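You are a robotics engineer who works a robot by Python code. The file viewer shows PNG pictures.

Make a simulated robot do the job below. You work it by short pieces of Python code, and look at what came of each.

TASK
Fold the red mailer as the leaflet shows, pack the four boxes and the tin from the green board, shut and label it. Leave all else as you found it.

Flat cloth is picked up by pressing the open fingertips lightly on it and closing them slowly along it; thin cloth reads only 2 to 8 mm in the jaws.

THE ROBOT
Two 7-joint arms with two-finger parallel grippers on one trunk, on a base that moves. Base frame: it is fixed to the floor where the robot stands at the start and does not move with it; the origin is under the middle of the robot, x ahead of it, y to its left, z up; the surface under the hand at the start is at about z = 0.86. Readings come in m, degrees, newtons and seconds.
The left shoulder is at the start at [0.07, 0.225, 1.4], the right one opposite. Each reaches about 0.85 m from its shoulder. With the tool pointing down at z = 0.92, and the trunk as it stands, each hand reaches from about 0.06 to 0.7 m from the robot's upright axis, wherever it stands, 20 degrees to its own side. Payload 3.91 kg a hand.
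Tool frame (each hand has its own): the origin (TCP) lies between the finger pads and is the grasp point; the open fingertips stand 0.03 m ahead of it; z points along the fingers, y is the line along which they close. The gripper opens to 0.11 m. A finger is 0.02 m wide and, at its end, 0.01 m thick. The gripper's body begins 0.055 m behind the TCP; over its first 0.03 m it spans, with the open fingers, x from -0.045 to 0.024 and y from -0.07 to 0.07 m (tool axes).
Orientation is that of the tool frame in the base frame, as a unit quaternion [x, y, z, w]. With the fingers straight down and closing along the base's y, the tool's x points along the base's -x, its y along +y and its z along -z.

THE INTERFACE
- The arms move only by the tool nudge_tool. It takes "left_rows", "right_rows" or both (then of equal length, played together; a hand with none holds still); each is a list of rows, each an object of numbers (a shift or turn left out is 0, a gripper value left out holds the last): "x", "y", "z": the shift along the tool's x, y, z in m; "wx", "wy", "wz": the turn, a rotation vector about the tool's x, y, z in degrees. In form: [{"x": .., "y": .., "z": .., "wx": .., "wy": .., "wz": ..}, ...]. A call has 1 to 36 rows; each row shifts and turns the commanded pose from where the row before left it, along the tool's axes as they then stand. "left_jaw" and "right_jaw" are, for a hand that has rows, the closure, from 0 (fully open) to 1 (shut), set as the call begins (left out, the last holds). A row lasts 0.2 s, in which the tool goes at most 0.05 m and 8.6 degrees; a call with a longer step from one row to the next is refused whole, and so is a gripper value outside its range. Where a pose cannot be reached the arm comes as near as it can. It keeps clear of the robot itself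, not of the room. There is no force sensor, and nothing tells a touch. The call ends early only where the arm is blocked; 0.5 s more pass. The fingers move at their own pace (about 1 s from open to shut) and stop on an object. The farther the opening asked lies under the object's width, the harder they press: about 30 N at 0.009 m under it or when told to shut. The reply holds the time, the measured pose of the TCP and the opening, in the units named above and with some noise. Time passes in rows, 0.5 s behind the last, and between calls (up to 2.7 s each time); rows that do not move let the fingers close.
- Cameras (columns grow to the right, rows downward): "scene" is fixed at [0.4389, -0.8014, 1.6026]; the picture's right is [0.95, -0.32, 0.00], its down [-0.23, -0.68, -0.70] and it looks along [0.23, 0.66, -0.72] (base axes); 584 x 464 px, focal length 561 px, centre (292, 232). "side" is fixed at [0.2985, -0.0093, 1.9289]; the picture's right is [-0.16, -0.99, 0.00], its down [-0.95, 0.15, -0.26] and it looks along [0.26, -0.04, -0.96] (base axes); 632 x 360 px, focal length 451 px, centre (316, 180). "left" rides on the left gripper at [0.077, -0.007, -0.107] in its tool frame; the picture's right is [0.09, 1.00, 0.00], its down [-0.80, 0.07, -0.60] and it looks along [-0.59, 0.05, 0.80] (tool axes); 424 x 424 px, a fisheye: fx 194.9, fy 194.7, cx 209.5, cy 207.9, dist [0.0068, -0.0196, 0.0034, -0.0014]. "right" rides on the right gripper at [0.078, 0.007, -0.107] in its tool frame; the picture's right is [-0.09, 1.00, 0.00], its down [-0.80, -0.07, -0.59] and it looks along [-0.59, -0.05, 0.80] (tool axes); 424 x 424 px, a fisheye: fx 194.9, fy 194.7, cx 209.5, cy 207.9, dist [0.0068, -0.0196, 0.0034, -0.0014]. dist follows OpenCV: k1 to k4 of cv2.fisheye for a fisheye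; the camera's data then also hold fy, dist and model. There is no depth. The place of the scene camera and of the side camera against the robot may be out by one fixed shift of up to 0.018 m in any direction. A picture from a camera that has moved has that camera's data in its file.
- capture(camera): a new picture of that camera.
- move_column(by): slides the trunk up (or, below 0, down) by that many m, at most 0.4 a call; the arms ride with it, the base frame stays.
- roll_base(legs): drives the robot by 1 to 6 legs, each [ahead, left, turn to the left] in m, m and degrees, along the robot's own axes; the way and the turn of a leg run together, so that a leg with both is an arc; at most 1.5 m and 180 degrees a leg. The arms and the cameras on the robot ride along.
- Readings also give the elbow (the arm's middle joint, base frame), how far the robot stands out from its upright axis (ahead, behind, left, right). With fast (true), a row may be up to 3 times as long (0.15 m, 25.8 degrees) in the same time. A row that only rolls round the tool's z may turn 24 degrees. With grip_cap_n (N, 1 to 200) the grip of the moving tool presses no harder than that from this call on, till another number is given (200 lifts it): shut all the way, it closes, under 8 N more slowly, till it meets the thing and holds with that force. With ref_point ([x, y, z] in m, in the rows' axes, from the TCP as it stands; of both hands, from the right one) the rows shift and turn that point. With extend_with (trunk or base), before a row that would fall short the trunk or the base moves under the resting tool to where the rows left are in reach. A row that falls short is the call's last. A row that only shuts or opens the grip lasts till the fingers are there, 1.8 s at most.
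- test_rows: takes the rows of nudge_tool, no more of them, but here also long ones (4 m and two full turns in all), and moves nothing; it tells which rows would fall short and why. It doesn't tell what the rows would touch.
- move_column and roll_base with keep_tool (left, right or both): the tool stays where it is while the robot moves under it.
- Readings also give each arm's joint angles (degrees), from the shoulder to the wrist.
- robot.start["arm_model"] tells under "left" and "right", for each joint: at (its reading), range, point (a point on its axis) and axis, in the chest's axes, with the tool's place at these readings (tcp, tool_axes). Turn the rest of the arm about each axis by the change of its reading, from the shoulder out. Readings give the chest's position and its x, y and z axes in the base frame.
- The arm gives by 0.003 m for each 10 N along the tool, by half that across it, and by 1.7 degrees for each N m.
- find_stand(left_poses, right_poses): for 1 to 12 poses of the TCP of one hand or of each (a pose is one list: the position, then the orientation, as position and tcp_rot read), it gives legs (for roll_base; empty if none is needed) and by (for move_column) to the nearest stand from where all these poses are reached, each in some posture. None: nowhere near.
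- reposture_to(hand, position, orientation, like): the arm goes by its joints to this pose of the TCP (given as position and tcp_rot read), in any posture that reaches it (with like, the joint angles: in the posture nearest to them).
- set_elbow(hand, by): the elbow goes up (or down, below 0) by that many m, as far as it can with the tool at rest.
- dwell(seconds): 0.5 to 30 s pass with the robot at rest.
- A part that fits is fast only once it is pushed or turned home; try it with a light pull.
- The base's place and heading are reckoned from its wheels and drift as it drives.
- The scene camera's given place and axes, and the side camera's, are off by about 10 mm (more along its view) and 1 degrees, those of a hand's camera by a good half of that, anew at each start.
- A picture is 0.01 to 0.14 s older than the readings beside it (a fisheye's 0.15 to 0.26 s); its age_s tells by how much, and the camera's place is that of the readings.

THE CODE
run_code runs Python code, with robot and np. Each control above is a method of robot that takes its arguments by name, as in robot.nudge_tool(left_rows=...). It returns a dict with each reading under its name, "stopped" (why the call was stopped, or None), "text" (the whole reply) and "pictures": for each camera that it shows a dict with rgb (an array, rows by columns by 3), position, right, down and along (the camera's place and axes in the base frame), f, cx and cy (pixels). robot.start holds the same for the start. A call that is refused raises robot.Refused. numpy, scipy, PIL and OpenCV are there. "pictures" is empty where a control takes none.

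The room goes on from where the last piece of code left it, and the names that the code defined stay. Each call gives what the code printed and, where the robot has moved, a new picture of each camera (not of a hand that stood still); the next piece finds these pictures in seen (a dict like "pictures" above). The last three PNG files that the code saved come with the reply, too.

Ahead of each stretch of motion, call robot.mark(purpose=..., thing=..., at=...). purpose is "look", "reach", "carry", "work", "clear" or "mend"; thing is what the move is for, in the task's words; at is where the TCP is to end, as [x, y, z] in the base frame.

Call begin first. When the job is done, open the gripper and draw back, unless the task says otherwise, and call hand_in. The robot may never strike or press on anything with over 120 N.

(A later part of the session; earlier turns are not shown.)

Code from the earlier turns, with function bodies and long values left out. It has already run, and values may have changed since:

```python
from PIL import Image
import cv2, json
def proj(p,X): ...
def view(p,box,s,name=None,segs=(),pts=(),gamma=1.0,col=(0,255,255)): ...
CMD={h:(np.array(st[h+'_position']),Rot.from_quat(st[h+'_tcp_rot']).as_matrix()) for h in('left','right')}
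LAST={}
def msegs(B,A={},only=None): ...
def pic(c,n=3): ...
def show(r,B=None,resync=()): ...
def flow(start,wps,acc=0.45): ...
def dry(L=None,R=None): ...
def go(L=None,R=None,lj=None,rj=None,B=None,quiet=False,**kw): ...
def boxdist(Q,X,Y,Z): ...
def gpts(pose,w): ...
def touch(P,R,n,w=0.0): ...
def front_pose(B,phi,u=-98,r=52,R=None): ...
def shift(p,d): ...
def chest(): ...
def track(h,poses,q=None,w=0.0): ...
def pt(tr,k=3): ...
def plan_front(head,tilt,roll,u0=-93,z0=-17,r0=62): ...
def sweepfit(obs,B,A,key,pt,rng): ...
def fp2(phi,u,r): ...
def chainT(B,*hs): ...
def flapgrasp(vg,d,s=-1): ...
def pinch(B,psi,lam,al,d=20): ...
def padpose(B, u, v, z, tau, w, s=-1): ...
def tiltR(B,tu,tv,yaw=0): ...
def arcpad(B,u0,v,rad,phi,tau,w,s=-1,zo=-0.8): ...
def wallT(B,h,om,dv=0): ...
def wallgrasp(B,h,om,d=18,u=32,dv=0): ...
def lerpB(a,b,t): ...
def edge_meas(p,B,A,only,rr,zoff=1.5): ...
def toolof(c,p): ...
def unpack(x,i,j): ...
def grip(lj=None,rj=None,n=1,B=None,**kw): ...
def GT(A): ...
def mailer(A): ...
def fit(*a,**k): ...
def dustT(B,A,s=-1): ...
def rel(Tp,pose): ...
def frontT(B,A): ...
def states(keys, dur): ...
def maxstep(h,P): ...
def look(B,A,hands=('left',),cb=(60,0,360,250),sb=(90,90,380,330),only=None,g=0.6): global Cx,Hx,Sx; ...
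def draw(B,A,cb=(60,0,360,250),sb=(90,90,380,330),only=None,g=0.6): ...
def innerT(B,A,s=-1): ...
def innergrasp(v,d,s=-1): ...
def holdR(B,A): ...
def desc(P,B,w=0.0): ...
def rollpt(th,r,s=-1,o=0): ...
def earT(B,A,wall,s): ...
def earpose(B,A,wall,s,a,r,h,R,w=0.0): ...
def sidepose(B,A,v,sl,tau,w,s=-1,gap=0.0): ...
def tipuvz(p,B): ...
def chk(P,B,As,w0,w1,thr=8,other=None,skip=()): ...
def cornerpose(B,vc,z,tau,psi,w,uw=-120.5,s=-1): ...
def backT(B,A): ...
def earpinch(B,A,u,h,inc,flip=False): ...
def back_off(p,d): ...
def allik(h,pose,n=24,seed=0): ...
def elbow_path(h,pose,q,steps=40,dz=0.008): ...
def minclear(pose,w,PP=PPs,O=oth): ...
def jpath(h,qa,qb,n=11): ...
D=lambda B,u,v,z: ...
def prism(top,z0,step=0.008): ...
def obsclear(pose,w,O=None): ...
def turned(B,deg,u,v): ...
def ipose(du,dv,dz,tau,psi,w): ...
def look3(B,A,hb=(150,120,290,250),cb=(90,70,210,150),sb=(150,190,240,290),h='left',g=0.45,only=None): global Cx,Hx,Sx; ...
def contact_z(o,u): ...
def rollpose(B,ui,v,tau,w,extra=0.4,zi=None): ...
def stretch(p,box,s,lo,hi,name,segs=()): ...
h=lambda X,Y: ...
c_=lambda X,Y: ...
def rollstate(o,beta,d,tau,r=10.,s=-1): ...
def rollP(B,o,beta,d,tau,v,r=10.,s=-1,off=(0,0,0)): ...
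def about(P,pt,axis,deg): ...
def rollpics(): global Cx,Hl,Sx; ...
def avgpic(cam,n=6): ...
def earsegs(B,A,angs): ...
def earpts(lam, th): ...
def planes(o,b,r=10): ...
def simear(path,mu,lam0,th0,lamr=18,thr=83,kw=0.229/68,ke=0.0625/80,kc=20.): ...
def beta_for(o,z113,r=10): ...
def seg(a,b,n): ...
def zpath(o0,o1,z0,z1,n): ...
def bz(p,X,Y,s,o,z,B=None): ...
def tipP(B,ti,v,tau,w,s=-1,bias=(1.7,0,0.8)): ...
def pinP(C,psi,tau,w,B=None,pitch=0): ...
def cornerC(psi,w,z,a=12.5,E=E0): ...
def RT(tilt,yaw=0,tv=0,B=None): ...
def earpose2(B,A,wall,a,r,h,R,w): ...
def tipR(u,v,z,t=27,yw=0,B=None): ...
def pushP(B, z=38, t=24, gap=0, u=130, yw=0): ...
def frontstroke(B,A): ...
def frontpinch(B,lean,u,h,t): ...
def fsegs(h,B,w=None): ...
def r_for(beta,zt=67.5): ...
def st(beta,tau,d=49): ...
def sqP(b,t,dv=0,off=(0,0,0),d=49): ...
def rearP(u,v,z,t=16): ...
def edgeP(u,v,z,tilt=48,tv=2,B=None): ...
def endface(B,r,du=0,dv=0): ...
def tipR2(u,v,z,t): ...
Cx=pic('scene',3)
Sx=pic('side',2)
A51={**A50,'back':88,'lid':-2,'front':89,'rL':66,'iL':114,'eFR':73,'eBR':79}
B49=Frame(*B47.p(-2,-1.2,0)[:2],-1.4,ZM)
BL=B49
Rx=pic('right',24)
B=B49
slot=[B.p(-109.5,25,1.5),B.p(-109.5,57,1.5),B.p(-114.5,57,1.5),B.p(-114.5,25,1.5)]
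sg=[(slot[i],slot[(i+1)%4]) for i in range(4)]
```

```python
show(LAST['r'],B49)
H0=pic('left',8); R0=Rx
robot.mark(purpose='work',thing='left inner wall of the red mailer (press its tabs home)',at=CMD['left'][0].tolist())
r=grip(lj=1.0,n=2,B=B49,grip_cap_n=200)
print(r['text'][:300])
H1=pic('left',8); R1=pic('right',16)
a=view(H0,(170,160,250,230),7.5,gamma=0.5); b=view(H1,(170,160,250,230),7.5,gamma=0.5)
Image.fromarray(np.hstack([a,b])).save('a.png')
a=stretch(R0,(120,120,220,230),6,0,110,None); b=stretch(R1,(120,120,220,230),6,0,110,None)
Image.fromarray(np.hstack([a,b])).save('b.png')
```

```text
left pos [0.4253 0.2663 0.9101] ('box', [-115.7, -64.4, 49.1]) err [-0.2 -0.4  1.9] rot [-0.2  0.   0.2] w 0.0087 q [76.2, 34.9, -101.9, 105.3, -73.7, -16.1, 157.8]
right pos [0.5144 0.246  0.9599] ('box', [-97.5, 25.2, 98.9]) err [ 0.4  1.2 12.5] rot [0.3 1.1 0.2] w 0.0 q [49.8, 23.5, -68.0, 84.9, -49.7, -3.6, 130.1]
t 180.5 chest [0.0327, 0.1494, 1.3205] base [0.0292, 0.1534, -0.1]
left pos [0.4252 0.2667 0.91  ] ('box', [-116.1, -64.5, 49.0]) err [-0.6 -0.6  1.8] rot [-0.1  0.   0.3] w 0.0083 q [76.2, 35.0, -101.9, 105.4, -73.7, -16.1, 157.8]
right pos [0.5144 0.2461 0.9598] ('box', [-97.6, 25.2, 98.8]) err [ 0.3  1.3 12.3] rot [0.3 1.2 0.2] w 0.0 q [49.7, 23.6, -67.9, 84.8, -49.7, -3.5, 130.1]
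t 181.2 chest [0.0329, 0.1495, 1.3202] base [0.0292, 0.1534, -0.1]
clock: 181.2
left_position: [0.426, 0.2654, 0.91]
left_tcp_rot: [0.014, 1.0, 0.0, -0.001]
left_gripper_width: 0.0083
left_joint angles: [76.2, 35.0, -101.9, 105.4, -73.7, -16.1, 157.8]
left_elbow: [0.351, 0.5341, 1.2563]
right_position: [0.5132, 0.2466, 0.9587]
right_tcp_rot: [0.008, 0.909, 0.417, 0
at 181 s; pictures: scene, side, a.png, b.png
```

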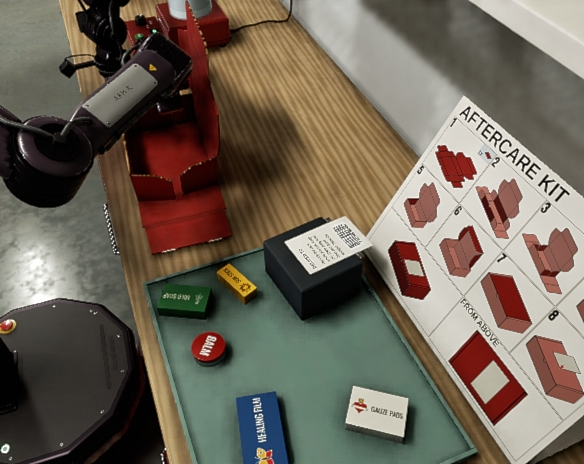

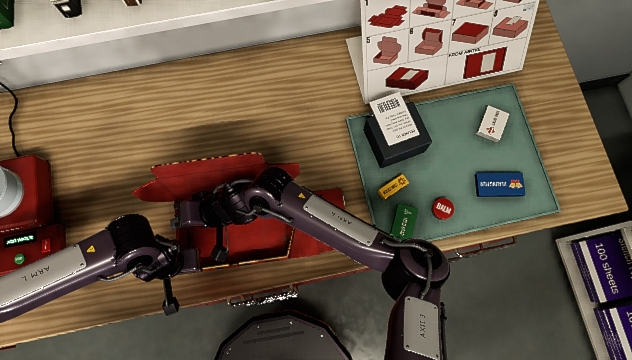

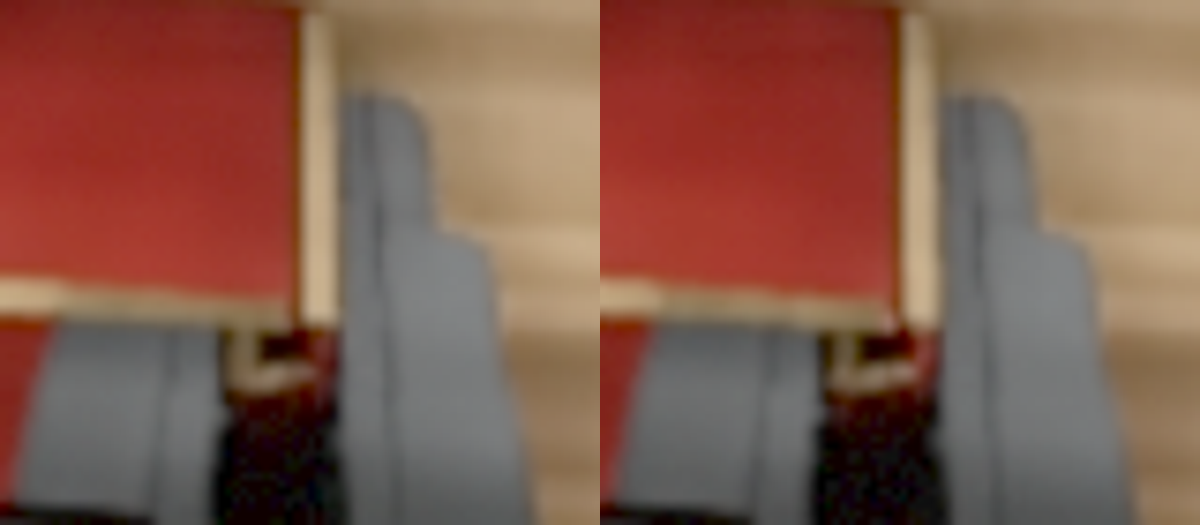

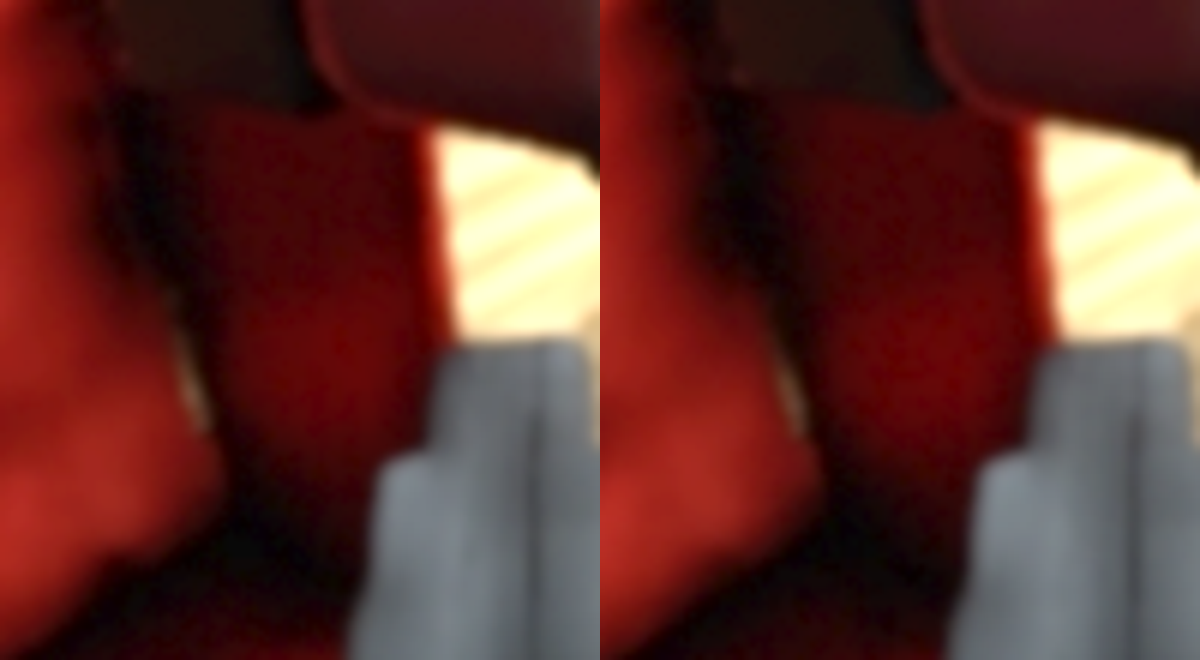

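```python
r=grip(lj=1-0.016/0.11,n=2,B=B49)
H2=pic('left',8); R2=pic('right',16)
a=view(H1,(170,160,250,230),7.5,gamma=0.5); b=view(H2,(170,160,250,230),7.5,gamma=0.5)
Image.fromarray(np.hstack([a,b])).save('a.png')
a=stretch(R1,(120,120,220,230),6,0,110,None); b=stretch(R2,(120,120,220,230),6,0,110,None)
Image.fromarray(np.hstack([a,b])).save('b.png')
```

```text
left pos [0.4246 0.2653 0.9074] ('box', [-114.7, -65.1, 46.4]) err [ 0.8 -1.1 -0.8] rot [-0.   0.   0.2] w 0.0164 q [76.1, 34.8, -101.9, 105.5, -73.7, -16.3, 158.2]
right pos [0.5138 0.2483 0.9571] ('box', [-99.8, 24.5, 96.1]) err [-1.9  0.6  9.6] rot [0.2 1.3 0.2] w 0.0 q [49.6, 23.4, -68.0, 84.7, -49.6, -3.5, 130.0]
t 182.6 chest [0.033, 0.1499, 1.3202] base [0.0292, 0.1535, -0.1]
at 183 s; pictures: scene, left, side, a.png, b.png
```

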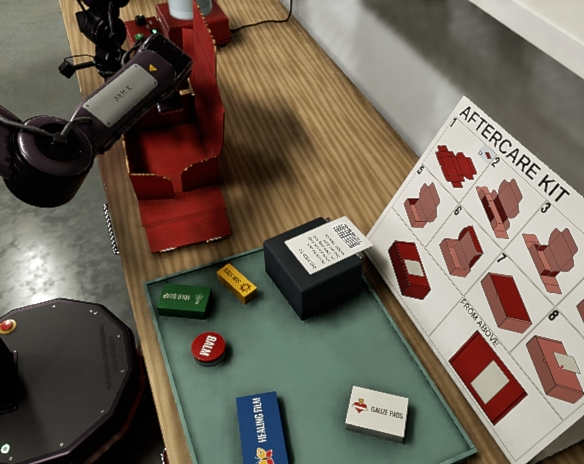

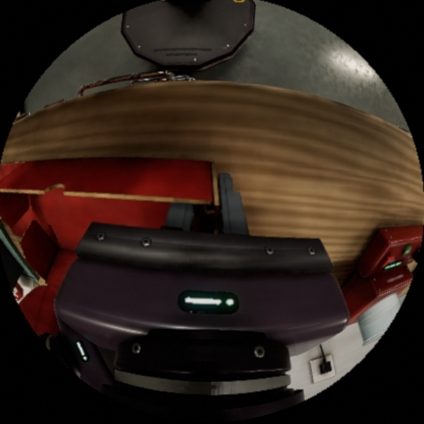

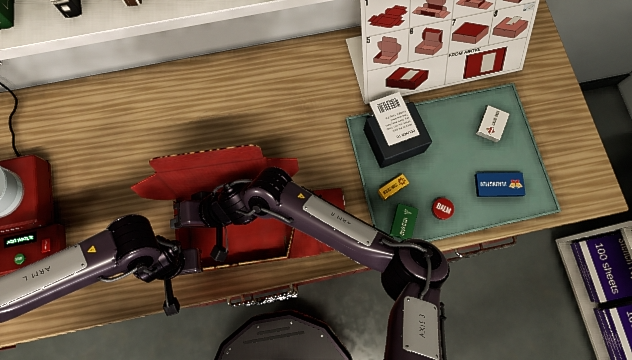

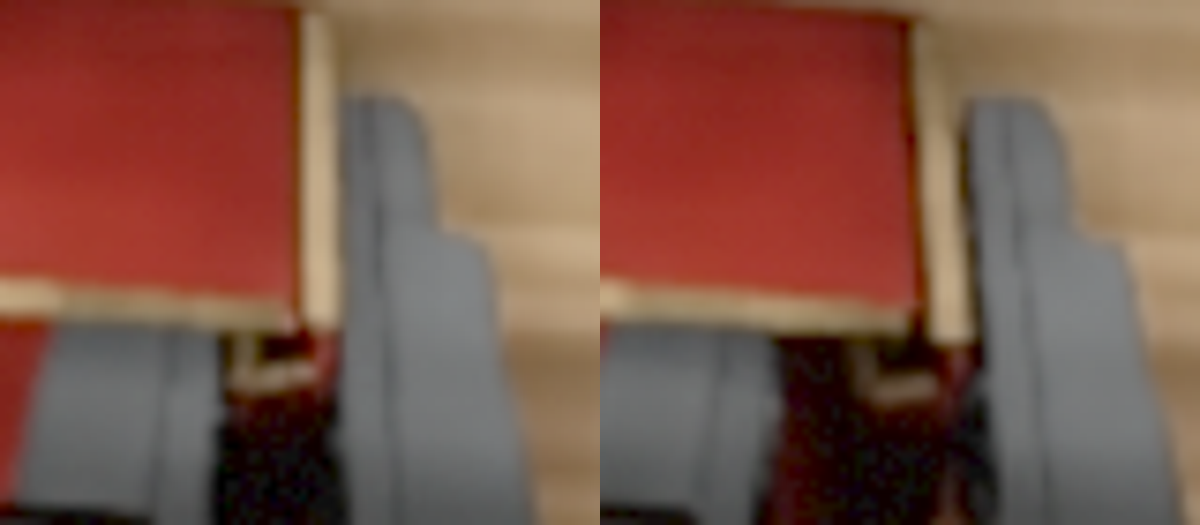

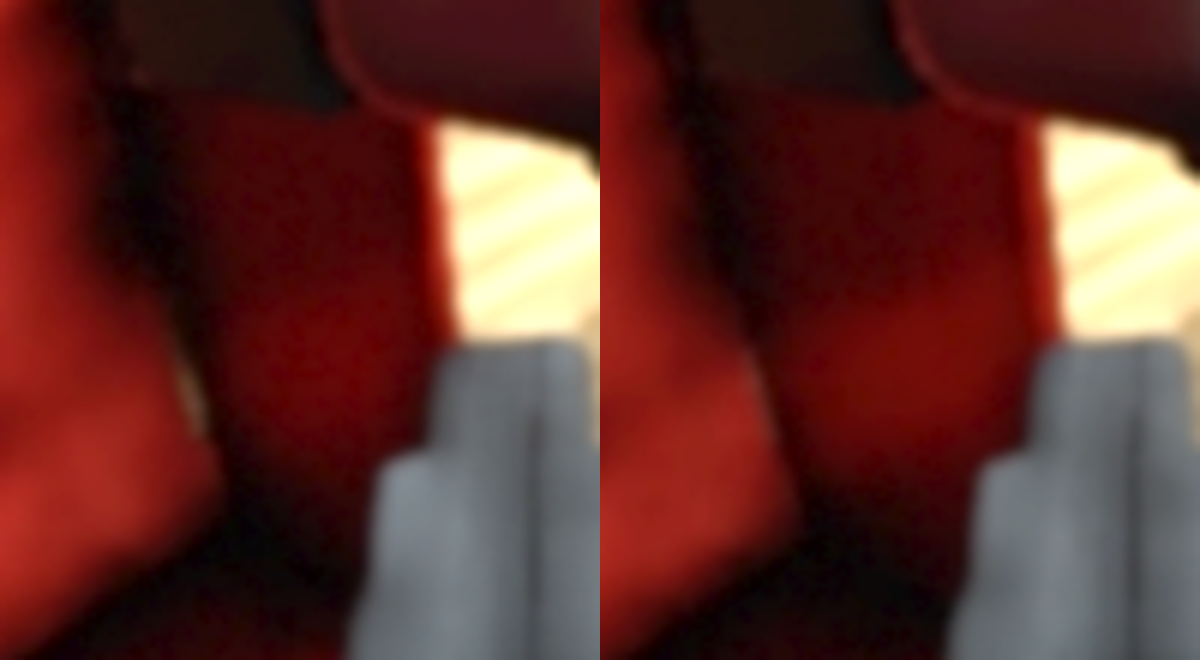

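```python
print(BL.inv(CMD['right'][0]), BL.inv(edgeP(-113.5,25,59)[0]))
P=flow(CMD['right'],[(edgeP(-114,25,74),0.04,0.004),(edgeP(-106,22,92),0.08,0)])
print(len(P),dry(R=P))
robot.mark(purpose='clear',thing='left wall of the red mailer',at=P[-1][0].tolist())
r=go(R=P,B=B49)
H3=pic('left',8); R3=pic('right',16)
a=view(H2,(170,160,250,230),7.5,gamma=0.5); b=view(H3,(170,160,250,230),7.5,gamma=0.5)
Image.fromarray(np.hstack([a,b])).save('a.png')
a=stretch(R2,(110,120,220,240),5.5,0,110,None); b=stretch(R3,(110,120,220,240),5.5,0,110,None)
Image.fromarray(np.hstack([a,b])).save('b.png')
```

```text
[-97.9279131   23.93341898  86.48757051] [-97.90205551  23.93341898  86.48757051]
4 every row is in reach
left pos [0.4257 0.2657 0.9072] ('box', [-115.1, -64.0, 46.2]) err [ 0.4 -0.  -1.1] rot [-0.3 -0.2  0.1] w 0.016 q [76.2, 34.9, -101.8, 105.8, -73.8, -16.1, 158.1]
right pos [0.5112 0.2398 0.9823] ('box', [-91.2, 22.1, 121.3]) err [-0.8  1.2  1.8] rot [ 0.1 -0.  -0. ] w 0.0 q [50.7, 25.6, -66.1, 89.6, -53.0, -5.4, 133.8]
t 184.2 chest [0.0355, 0.1519, 1.3203] base [0.0293, 0.1535, -0.1]
at 184 s; pictures: scene, right, side, a.png, b.png
```

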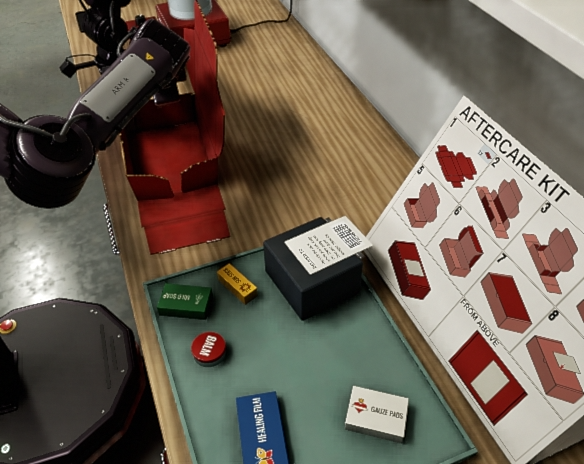

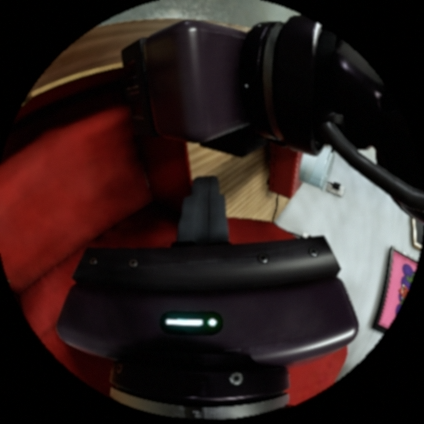

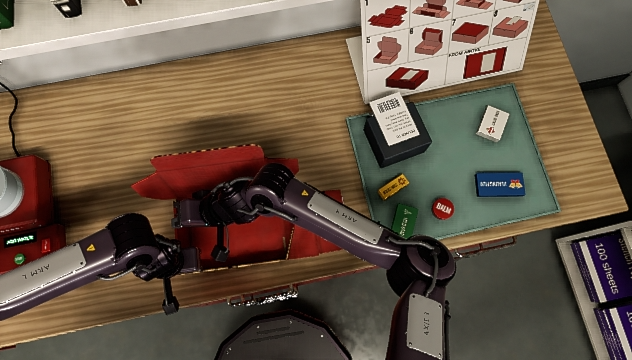

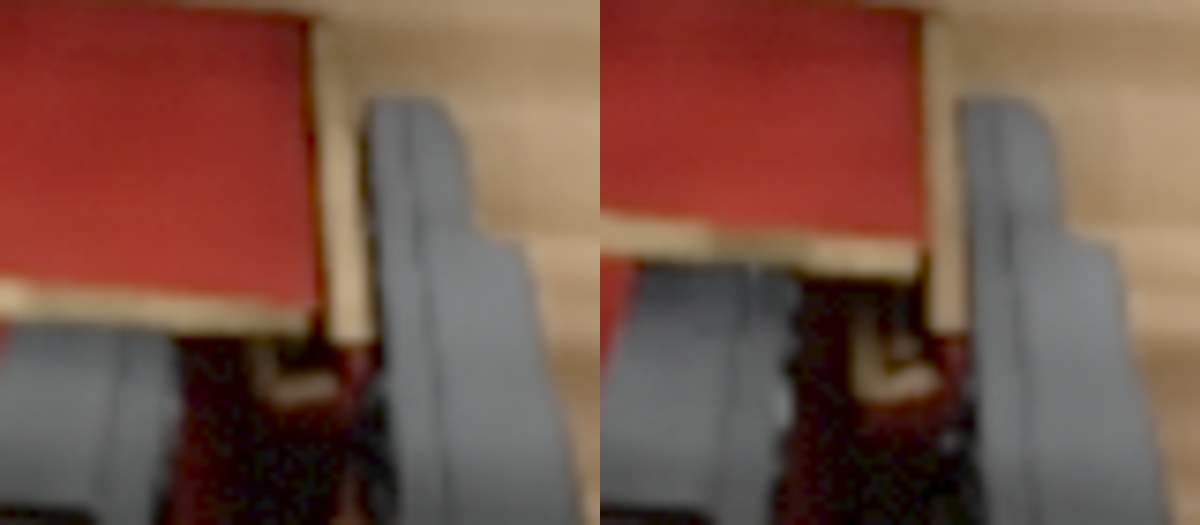

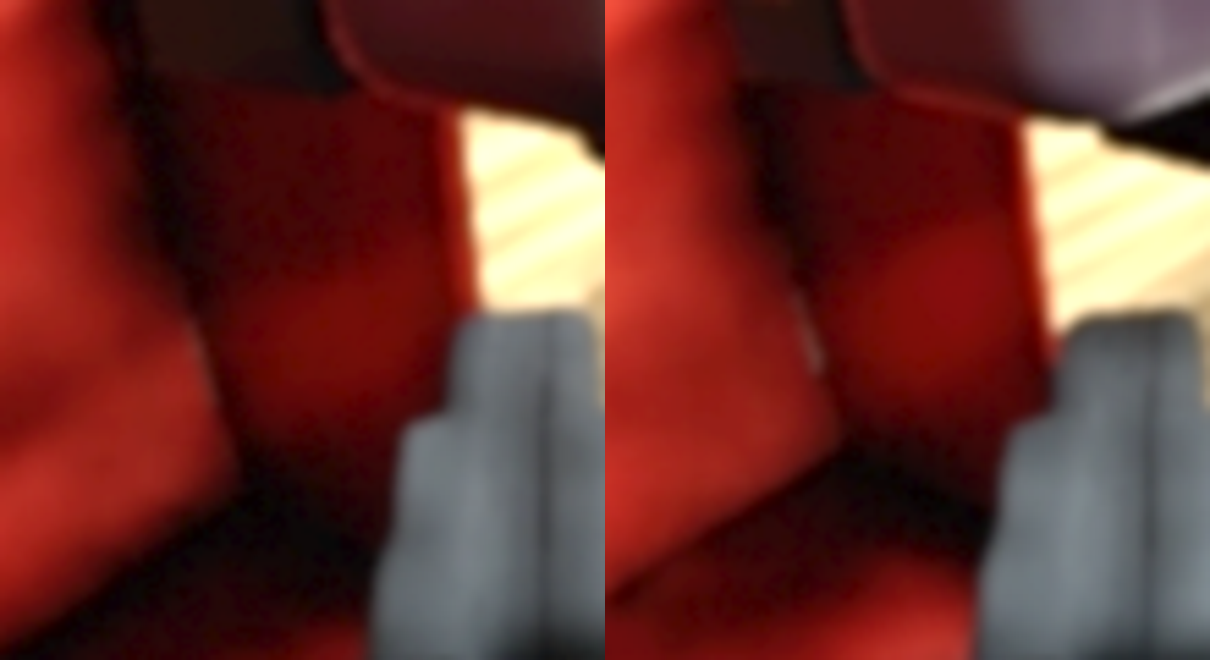

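```python
R3=pic('right',30)
stretch(R3,(110,120,220,240),10,0,110,'a.png',sg)
Cx=pic('scene',8); Sx=pic('side',8)
view(Cx,(110,70,230,210),8,'b.png',gamma=0.5)
view(H3,(150,130,270,240),10,'c.png',gamma=0.4)
```

```text
at 184 s; pictures: a.png, b.png, c.png
```

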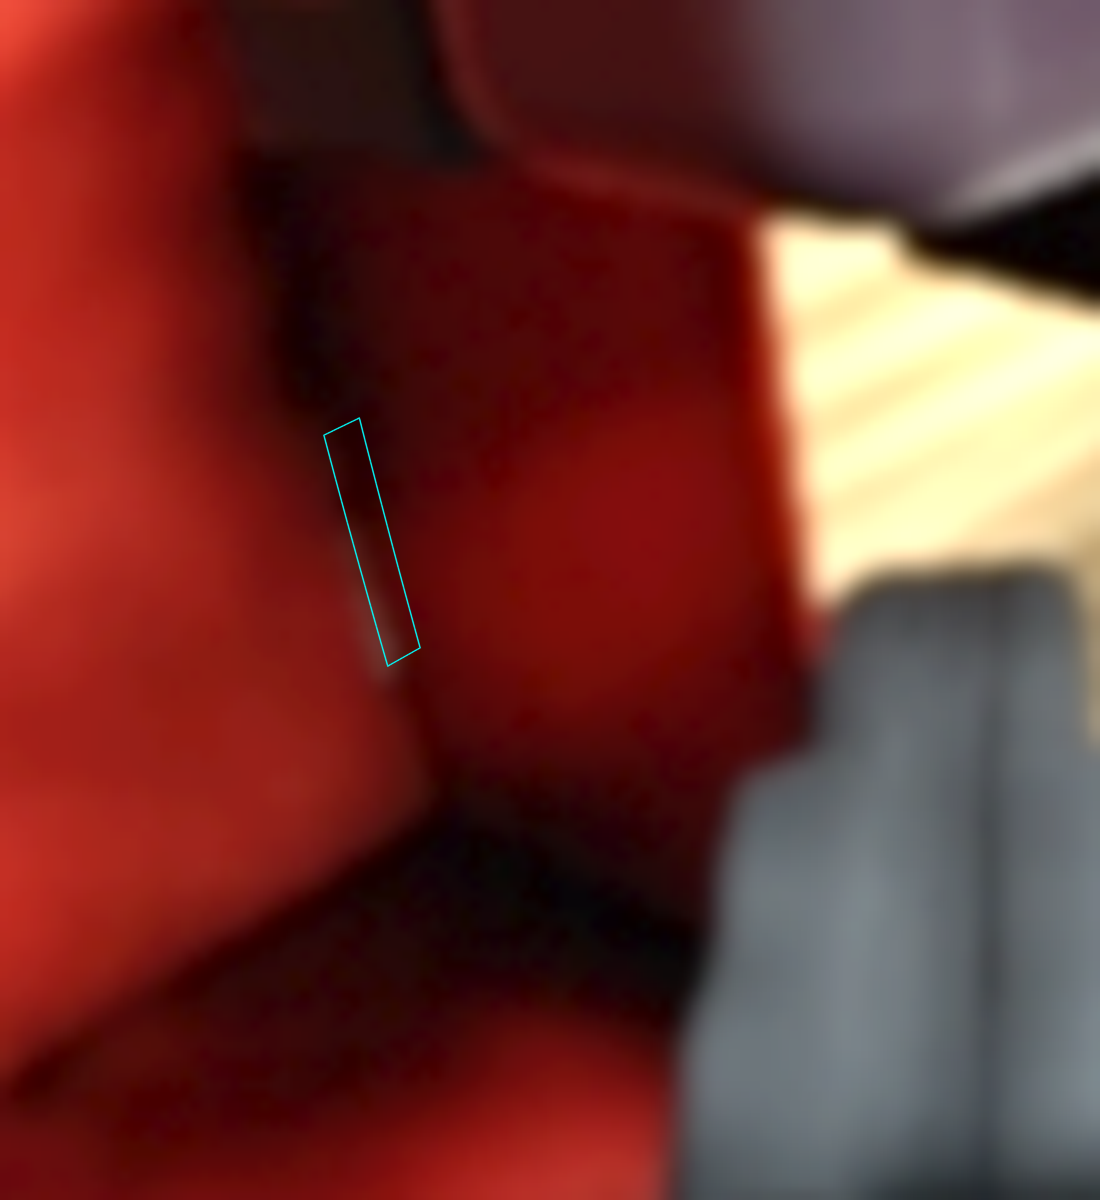

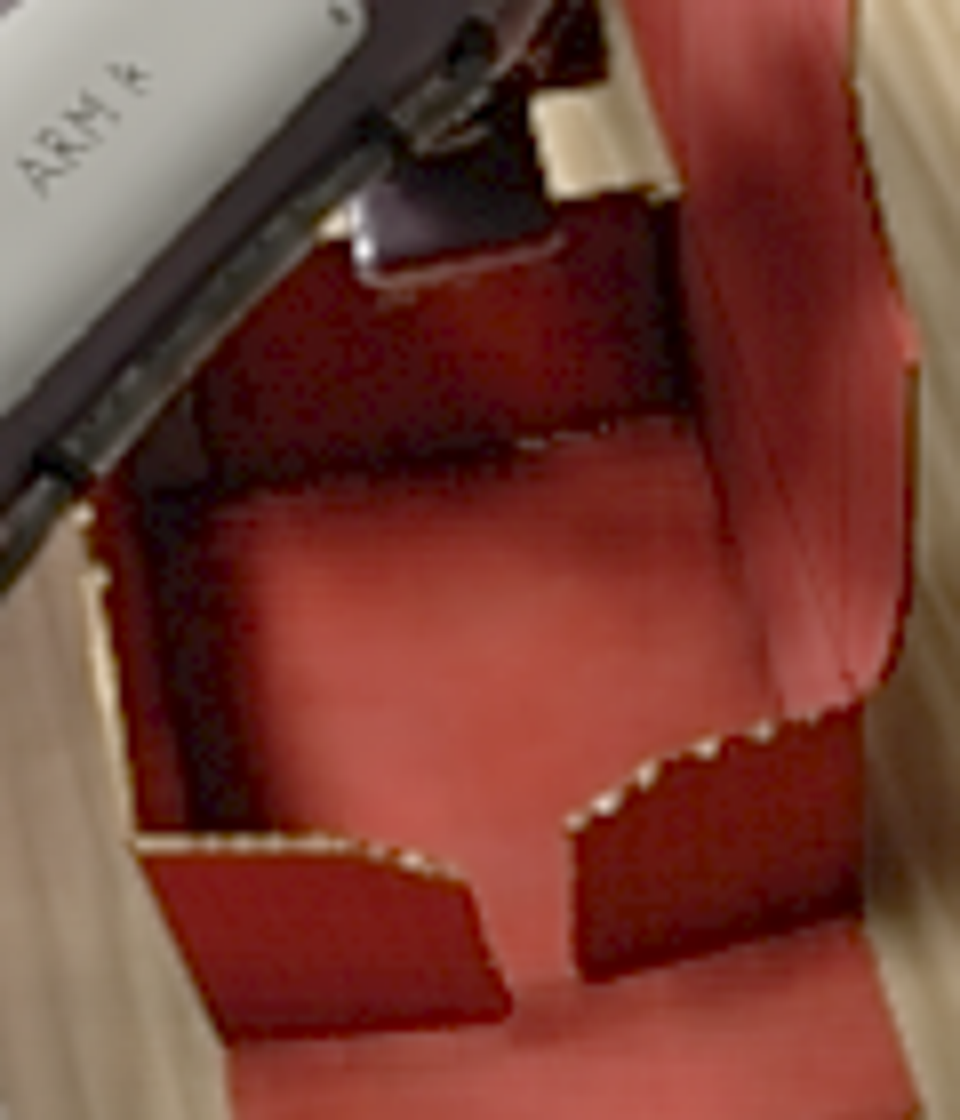

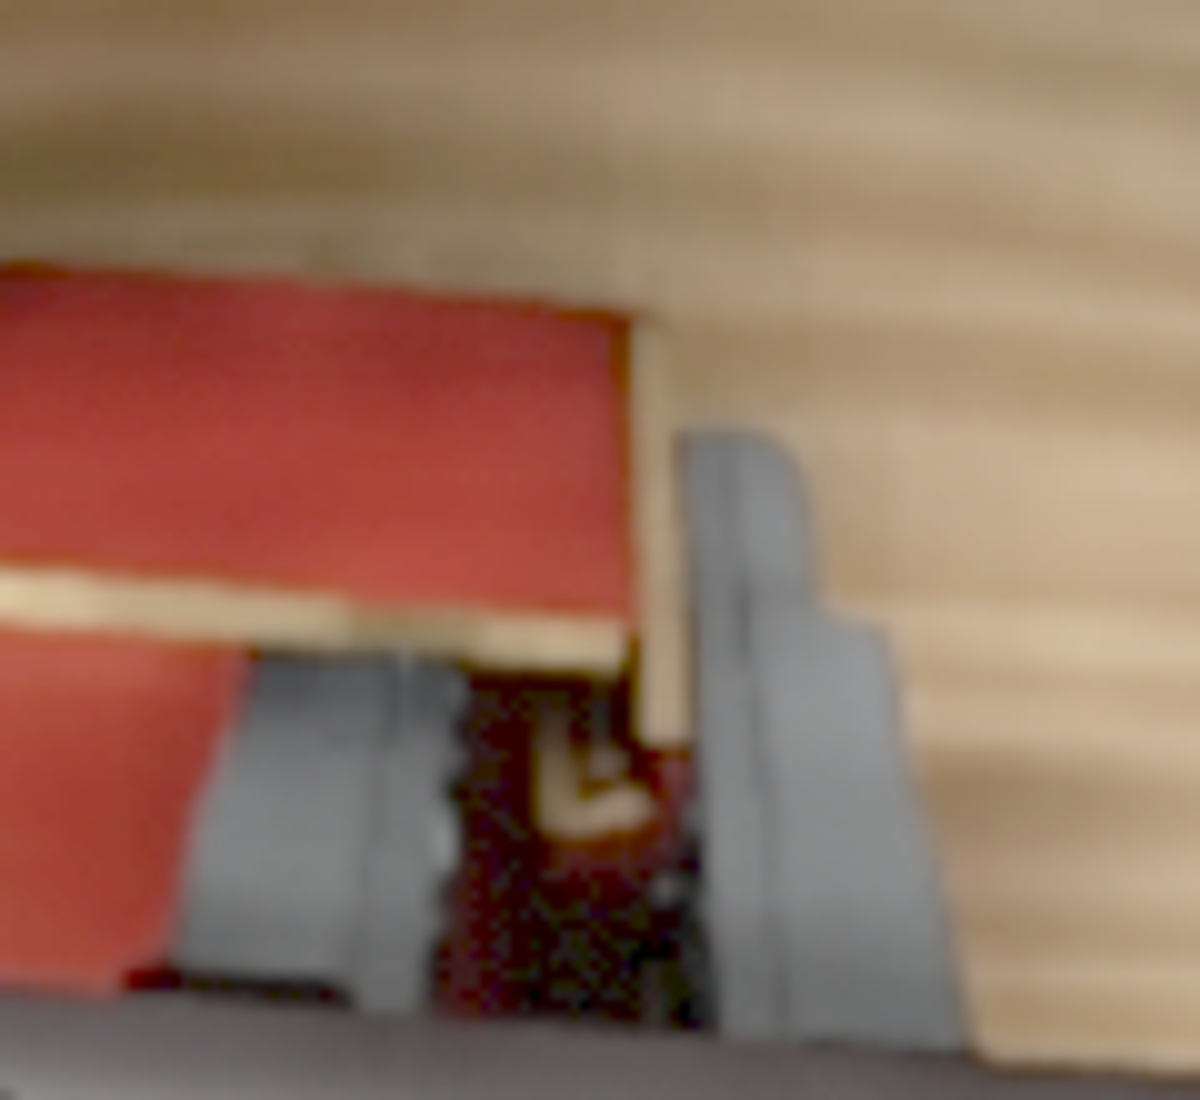

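```python
ims=[]
for H in (H0,H1,H2,H3):
    c=proj(H,B49.p(-116,-73,70)); b=(int(c[0])-18,int(c[1])-24,int(c[0])+18,int(c[1])+14)
    a=stretch(H,b,15,0,200,None); a2=stretch(H,b,15,0,200,None,endface(B49,66,-1,0)); ims.append((a,a2)); print(c,b)
Image.fromarray(np.vstack([np.hstack([ims[0][0],ims[1][0]]),np.hstack([ims[2][0],ims[3][0]])])).save('a.png')
Image.fromarray(np.vstack([np.hstack([ims[0][1],ims[1][1]]),np.hstack([ims[2][1],ims[3][1]])])).save('b.png')
```

```text
[207.82863432 209.95163053] (189, 185, 225, 223)
[207.20692256 210.28863974] (189, 186, 225, 224)
[209.40410464 213.85230386] (191, 189, 227, 227)
[208.6761205  212.53551501] (190, 188, 226, 226)
at 184 s; pictures: a.png, b.png
```

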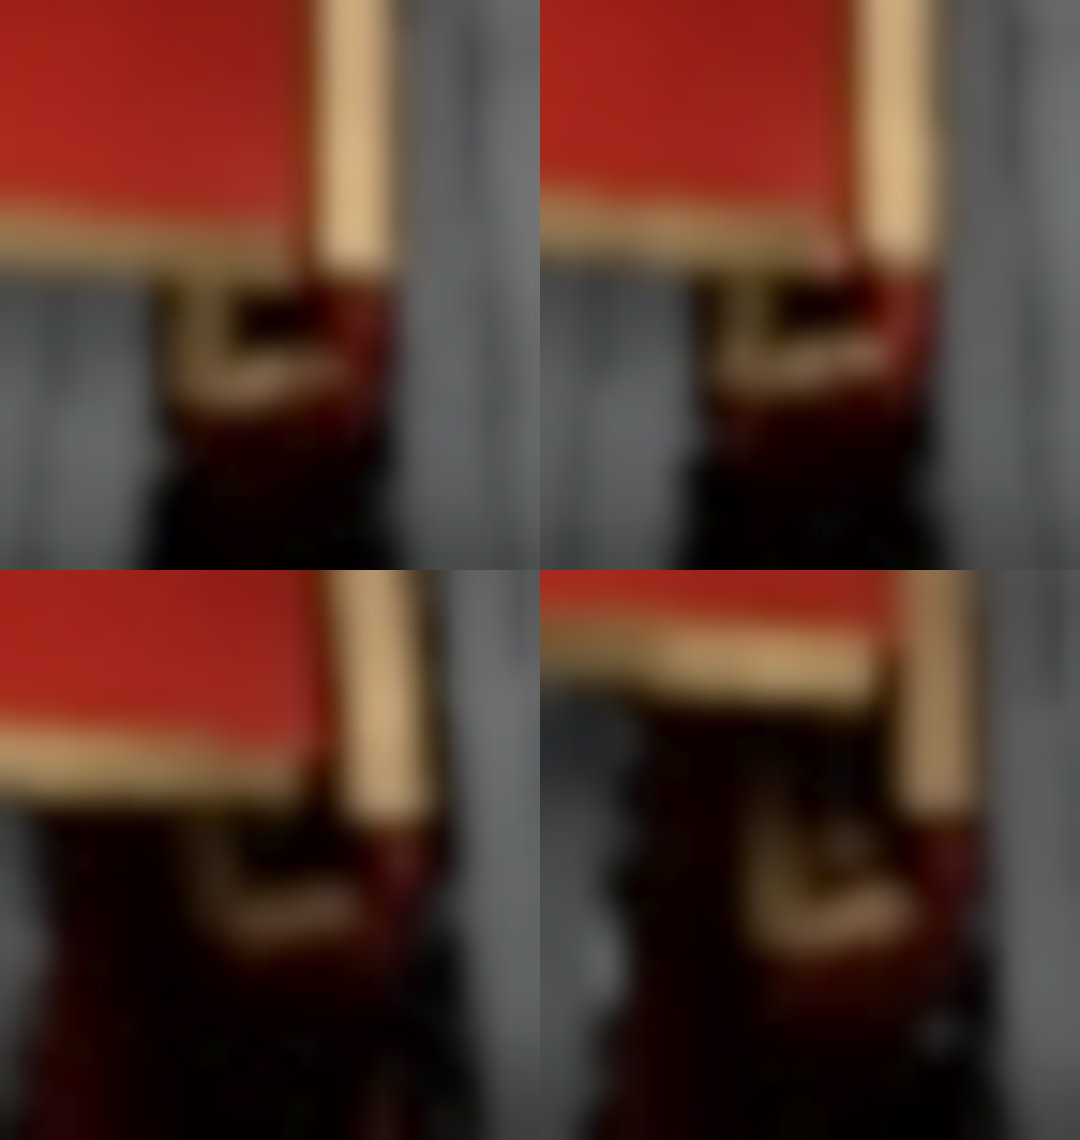

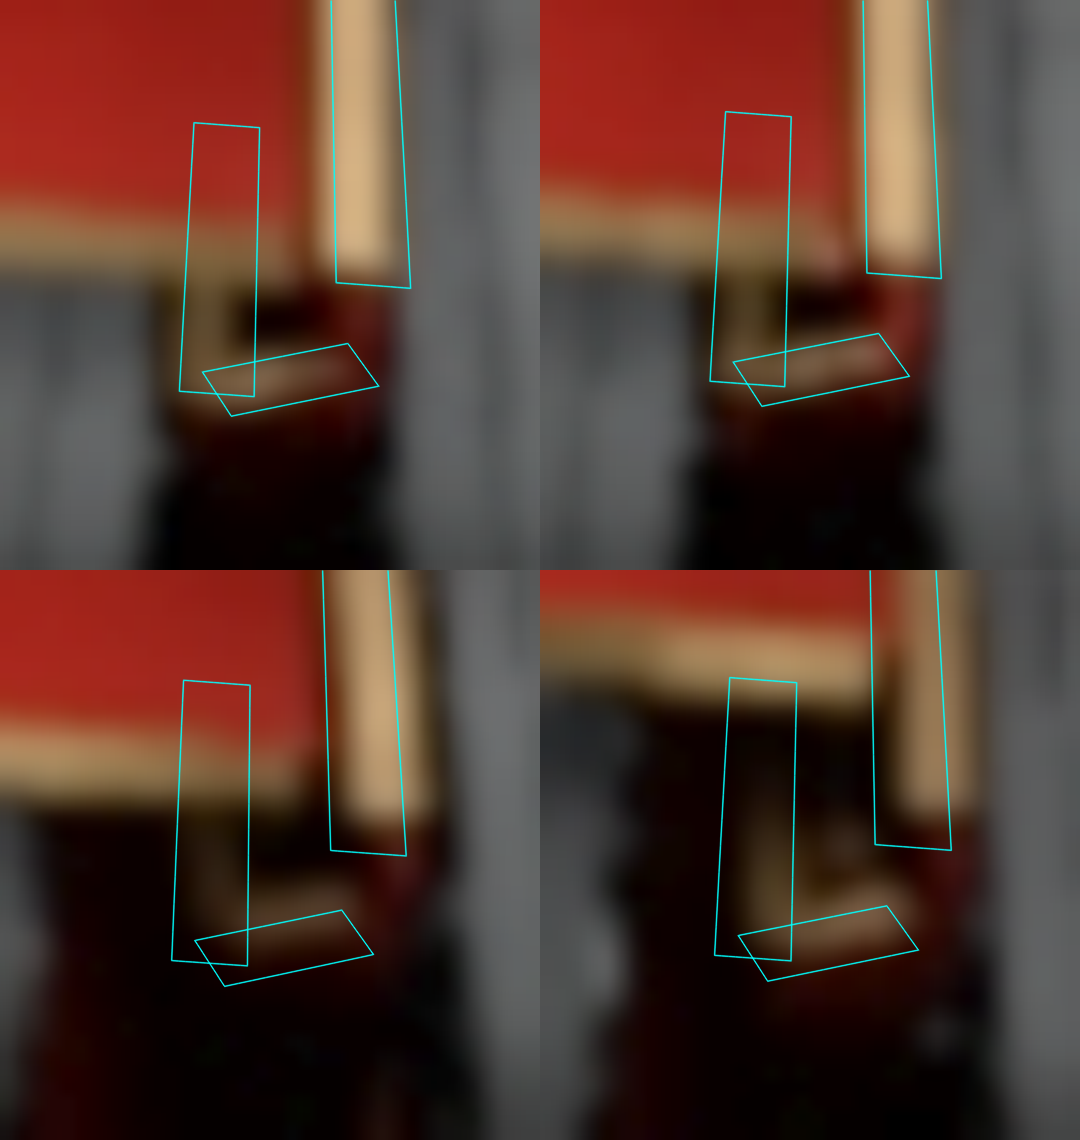

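```python
def rect(p,B,u0,u1,v0,v1,z,s=8,lo=0,hi=130,g=0.7):
    U,V=np.meshgrid(np.arange(u0,u1,1/s),np.arange(v1,v0,-1/s))
    X=B.o+(U[...,None]*B.u+V[...,None]*B.v+np.array([0,0,z]))/1000
    uv=proj(p,X.reshape(-1,3)).reshape(*U.shape,2).astype(np.float32)
    im=cv2.remap(p['rgb'].astype(np.float32),uv[...,0],uv[...,1],cv2.INTER_CUBIC)
    return im
def disp(im,lo=0,hi=130,g=0.7): return (255*np.clip((im-lo)/(hi-lo),0,1)**g).astype(np.uint8)
ims=[]
for p in (R1,R2,R3,Cx):
    im=rect(p,B49,-130,-90,-45,90,1.5); d=disp(im).copy()
    for u in(-118,-114.5,-109.5,-100):
        x=int((u+130)*8); d[::8,x]=(0,255,255)
    for v in(25,57,74.5,-25):
        y=int((90-v)*8); d[y,::8]=(0,255,255)
    ims.append(d)
    for (va,vb) in((42,54),(60,68)):
        prof=im[int((90-vb)*8):int((90-va)*8)].mean(0)[::8]
        print((va,vb),'R',np.round(prof[8:32,0]).astype(int).tolist()); print('         G',np.round(prof[8:32,1]).astype(int).tolist())
    print()
Image.fromarray(np.hstack(ims)).save('a.png')
```

```text
(42, 54) R [17, 16, 14, 12, 10, 9, 8, 9, 14, 22, 28, 31, 31, 31, 33, 36, 39, 42, 44, 46, 48, 49, 51, 52]
         G [1, 1, 0, 1, 1, 0, 0, 2, 5, 11, 14, 14, 10, 5, 3, 3, 4, 4, 4, 5, 5, 5, 6, 6]
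(60, 68) R [10, 9, 8, 7, 6, 6, 6, 8, 13, 19, 23, 26, 28, 29, 29, 30, 31, 32, 33, 34, 36, 38, 39, 41]
         G [1, 1, 1, 0, 1, 0, 0, 0, 1, 2, 3, 3, 3, 3, 3, 3, 3, 3, 3, 3, 3, 4, 4, 4]

(42, 54) R [29, 28, 27, 27, 26, 24, 23, 21, 20, 18, 16, 14, 13, 16, 21, 30, 37, 44, 48, 50, 52, 52, 53, 54]
         G [1, 1, 1, 1, 1, 1, 1, 1, 1, 1, 0, 0, 0, 1, 4, 6, 6, 6, 6, 6, 6, 6, 6, 7]
(60, 68) R [22, 21, 20, 18, 17, 16, 14, 12, 11, 9, 8, 7, 8, 10, 14, 19, 22, 24, 25, 27, 29, 31, 33, 35]
         G [1, 1, 1, 1, 1, 1, 1, 0, 1, 1, 0, 0, 0, 0, 2, 2, 3, 2, 2, 3, 3, 3, 3, 3]

(42, 54) R [29, 29, 28, 27, 26, 25, 24, 22, 21, 20, 20, 23, 28, 32, 34, 35, 36, 38, 39, 40, 41, 42, 42, 42]
         G [1, 1, 1, 1, 1, 1, 1, 1, 1, 1, 2, 5, 8, 9, 8, 5, 4, 3, 3, 3, 3, 4, 4, 4]
(60, 68) R [28, 26, 25, 24, 23, 22, 21, 19, 18, 17, 18, 19, 21, 25, 28, 30, 32, 35, 37, 39, 41, 43, 44, 45]
         G [1, 1, 1, 1, 1, 1, 1, 1, 1, 0, 0, 1, 1, 2, 3, 3, 3, 3, 3, 4, 4, 4, 5, 5]

(42, 54) R [15, 14, 13, 13, 12, 12, 12, 14, 16, 19, 22, 25, 27, 29, 31, 33, 36, 38, 40, 41, 42, 43, 43, 43]
         G [0, 0, 0, 0, 0, 0, 0, 1, 2, 4, 5, 6, 6, 5, 4, 4, 5, 5, 5, 5, 4, 4, 4, 3]
(60, 68) R [9, 8, 8, 8, 8, 9, 10, 12, 14, 17, 20, 22, 23, 24, 25, 26, 28, 29, 30, 31, 32, 33, 33, 34]
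         G [1, 0, 0, 0, 0, 0, 0, 0, 1, 2, 3, 3, 3, 2, 2, 2, 2, 2, 2, 3, 3, 3, 3, 3]
at 184 s; pictures: a.png
```

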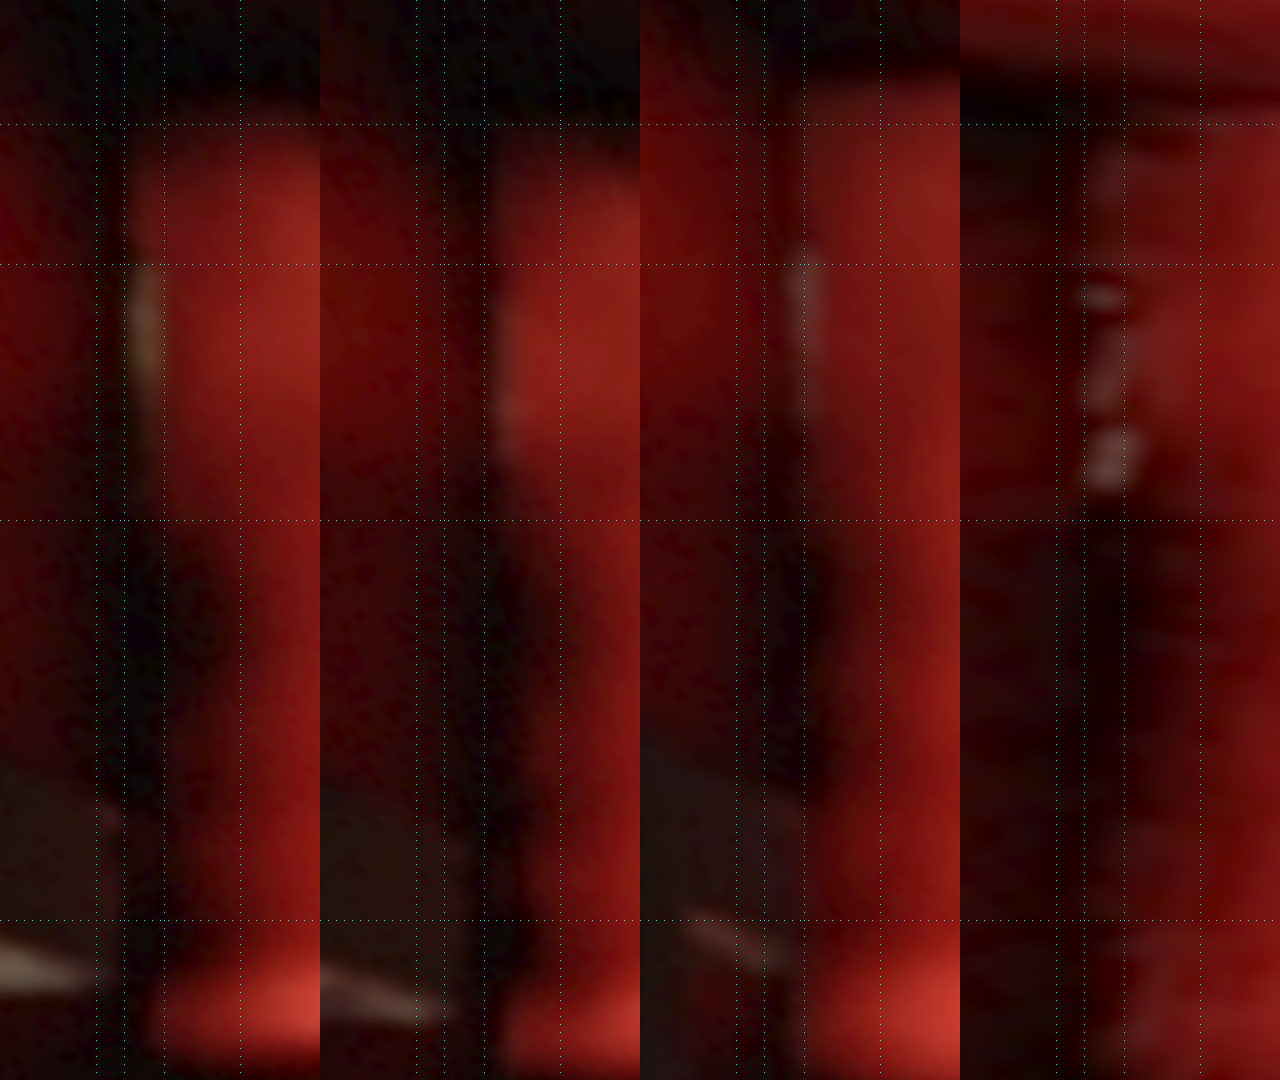

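```python
robot.mark(purpose='work',thing='left inner wall of the red mailer (check that its tabs hold)',at=CMD['left'][0].tolist())
r=grip(lj=1-0.028/0.11,n=1,B=B49)
H4=pic('left',12); R4=pic('right',16); C4=pic('scene',8)
a=view(H3,(160,150,260,235),6,gamma=0.4); b=view(H4,(160,150,260,235),6,gamma=0.4)
Image.fromarray(np.hstack([a,b])).save('a.png')
a=stretch(R3,(110,120,220,240),5.5,0,110,None); b=stretch(R4,(110,120,220,240),5.5,0,110,None)
Image.fromarray(np.hstack([a,b])).save('b.png')
a=view(Cx,(110,70,230,210),5,gamma=0.5); b=view(C4,(110,70,230,210),5,gamma=0.5)
Image.fromarray(np.hstack([a,b])).save('c.png')
```

```text
left pos [0.4242 0.2655 0.9087] ('box', [-114.8, -65.4, 47.7]) err [ 0.7 -1.5  0.4] rot [ 0.1 -0.3  0.1] w 0.0281 q [76.0, 35.2, -101.9, 106.3, -73.4, -16.8, 158.3]
right pos [0.5109 0.2397 0.9821] ('box', [-91.1, 21.8, 121.1]) err [-0.7  0.9  1.6] rot [ 0.1 -0.  -0. ] w 0.0 q [50.7, 25.5, -66.1, 89.6, -53.0, -5.4, 133.8]
t 185.2 chest [0.0354, 0.1518, 1.3203] base [0.0292, 0.1534, -0.1]
at 185 s; pictures: scene, left, side, a.png, b.png, c.png
```

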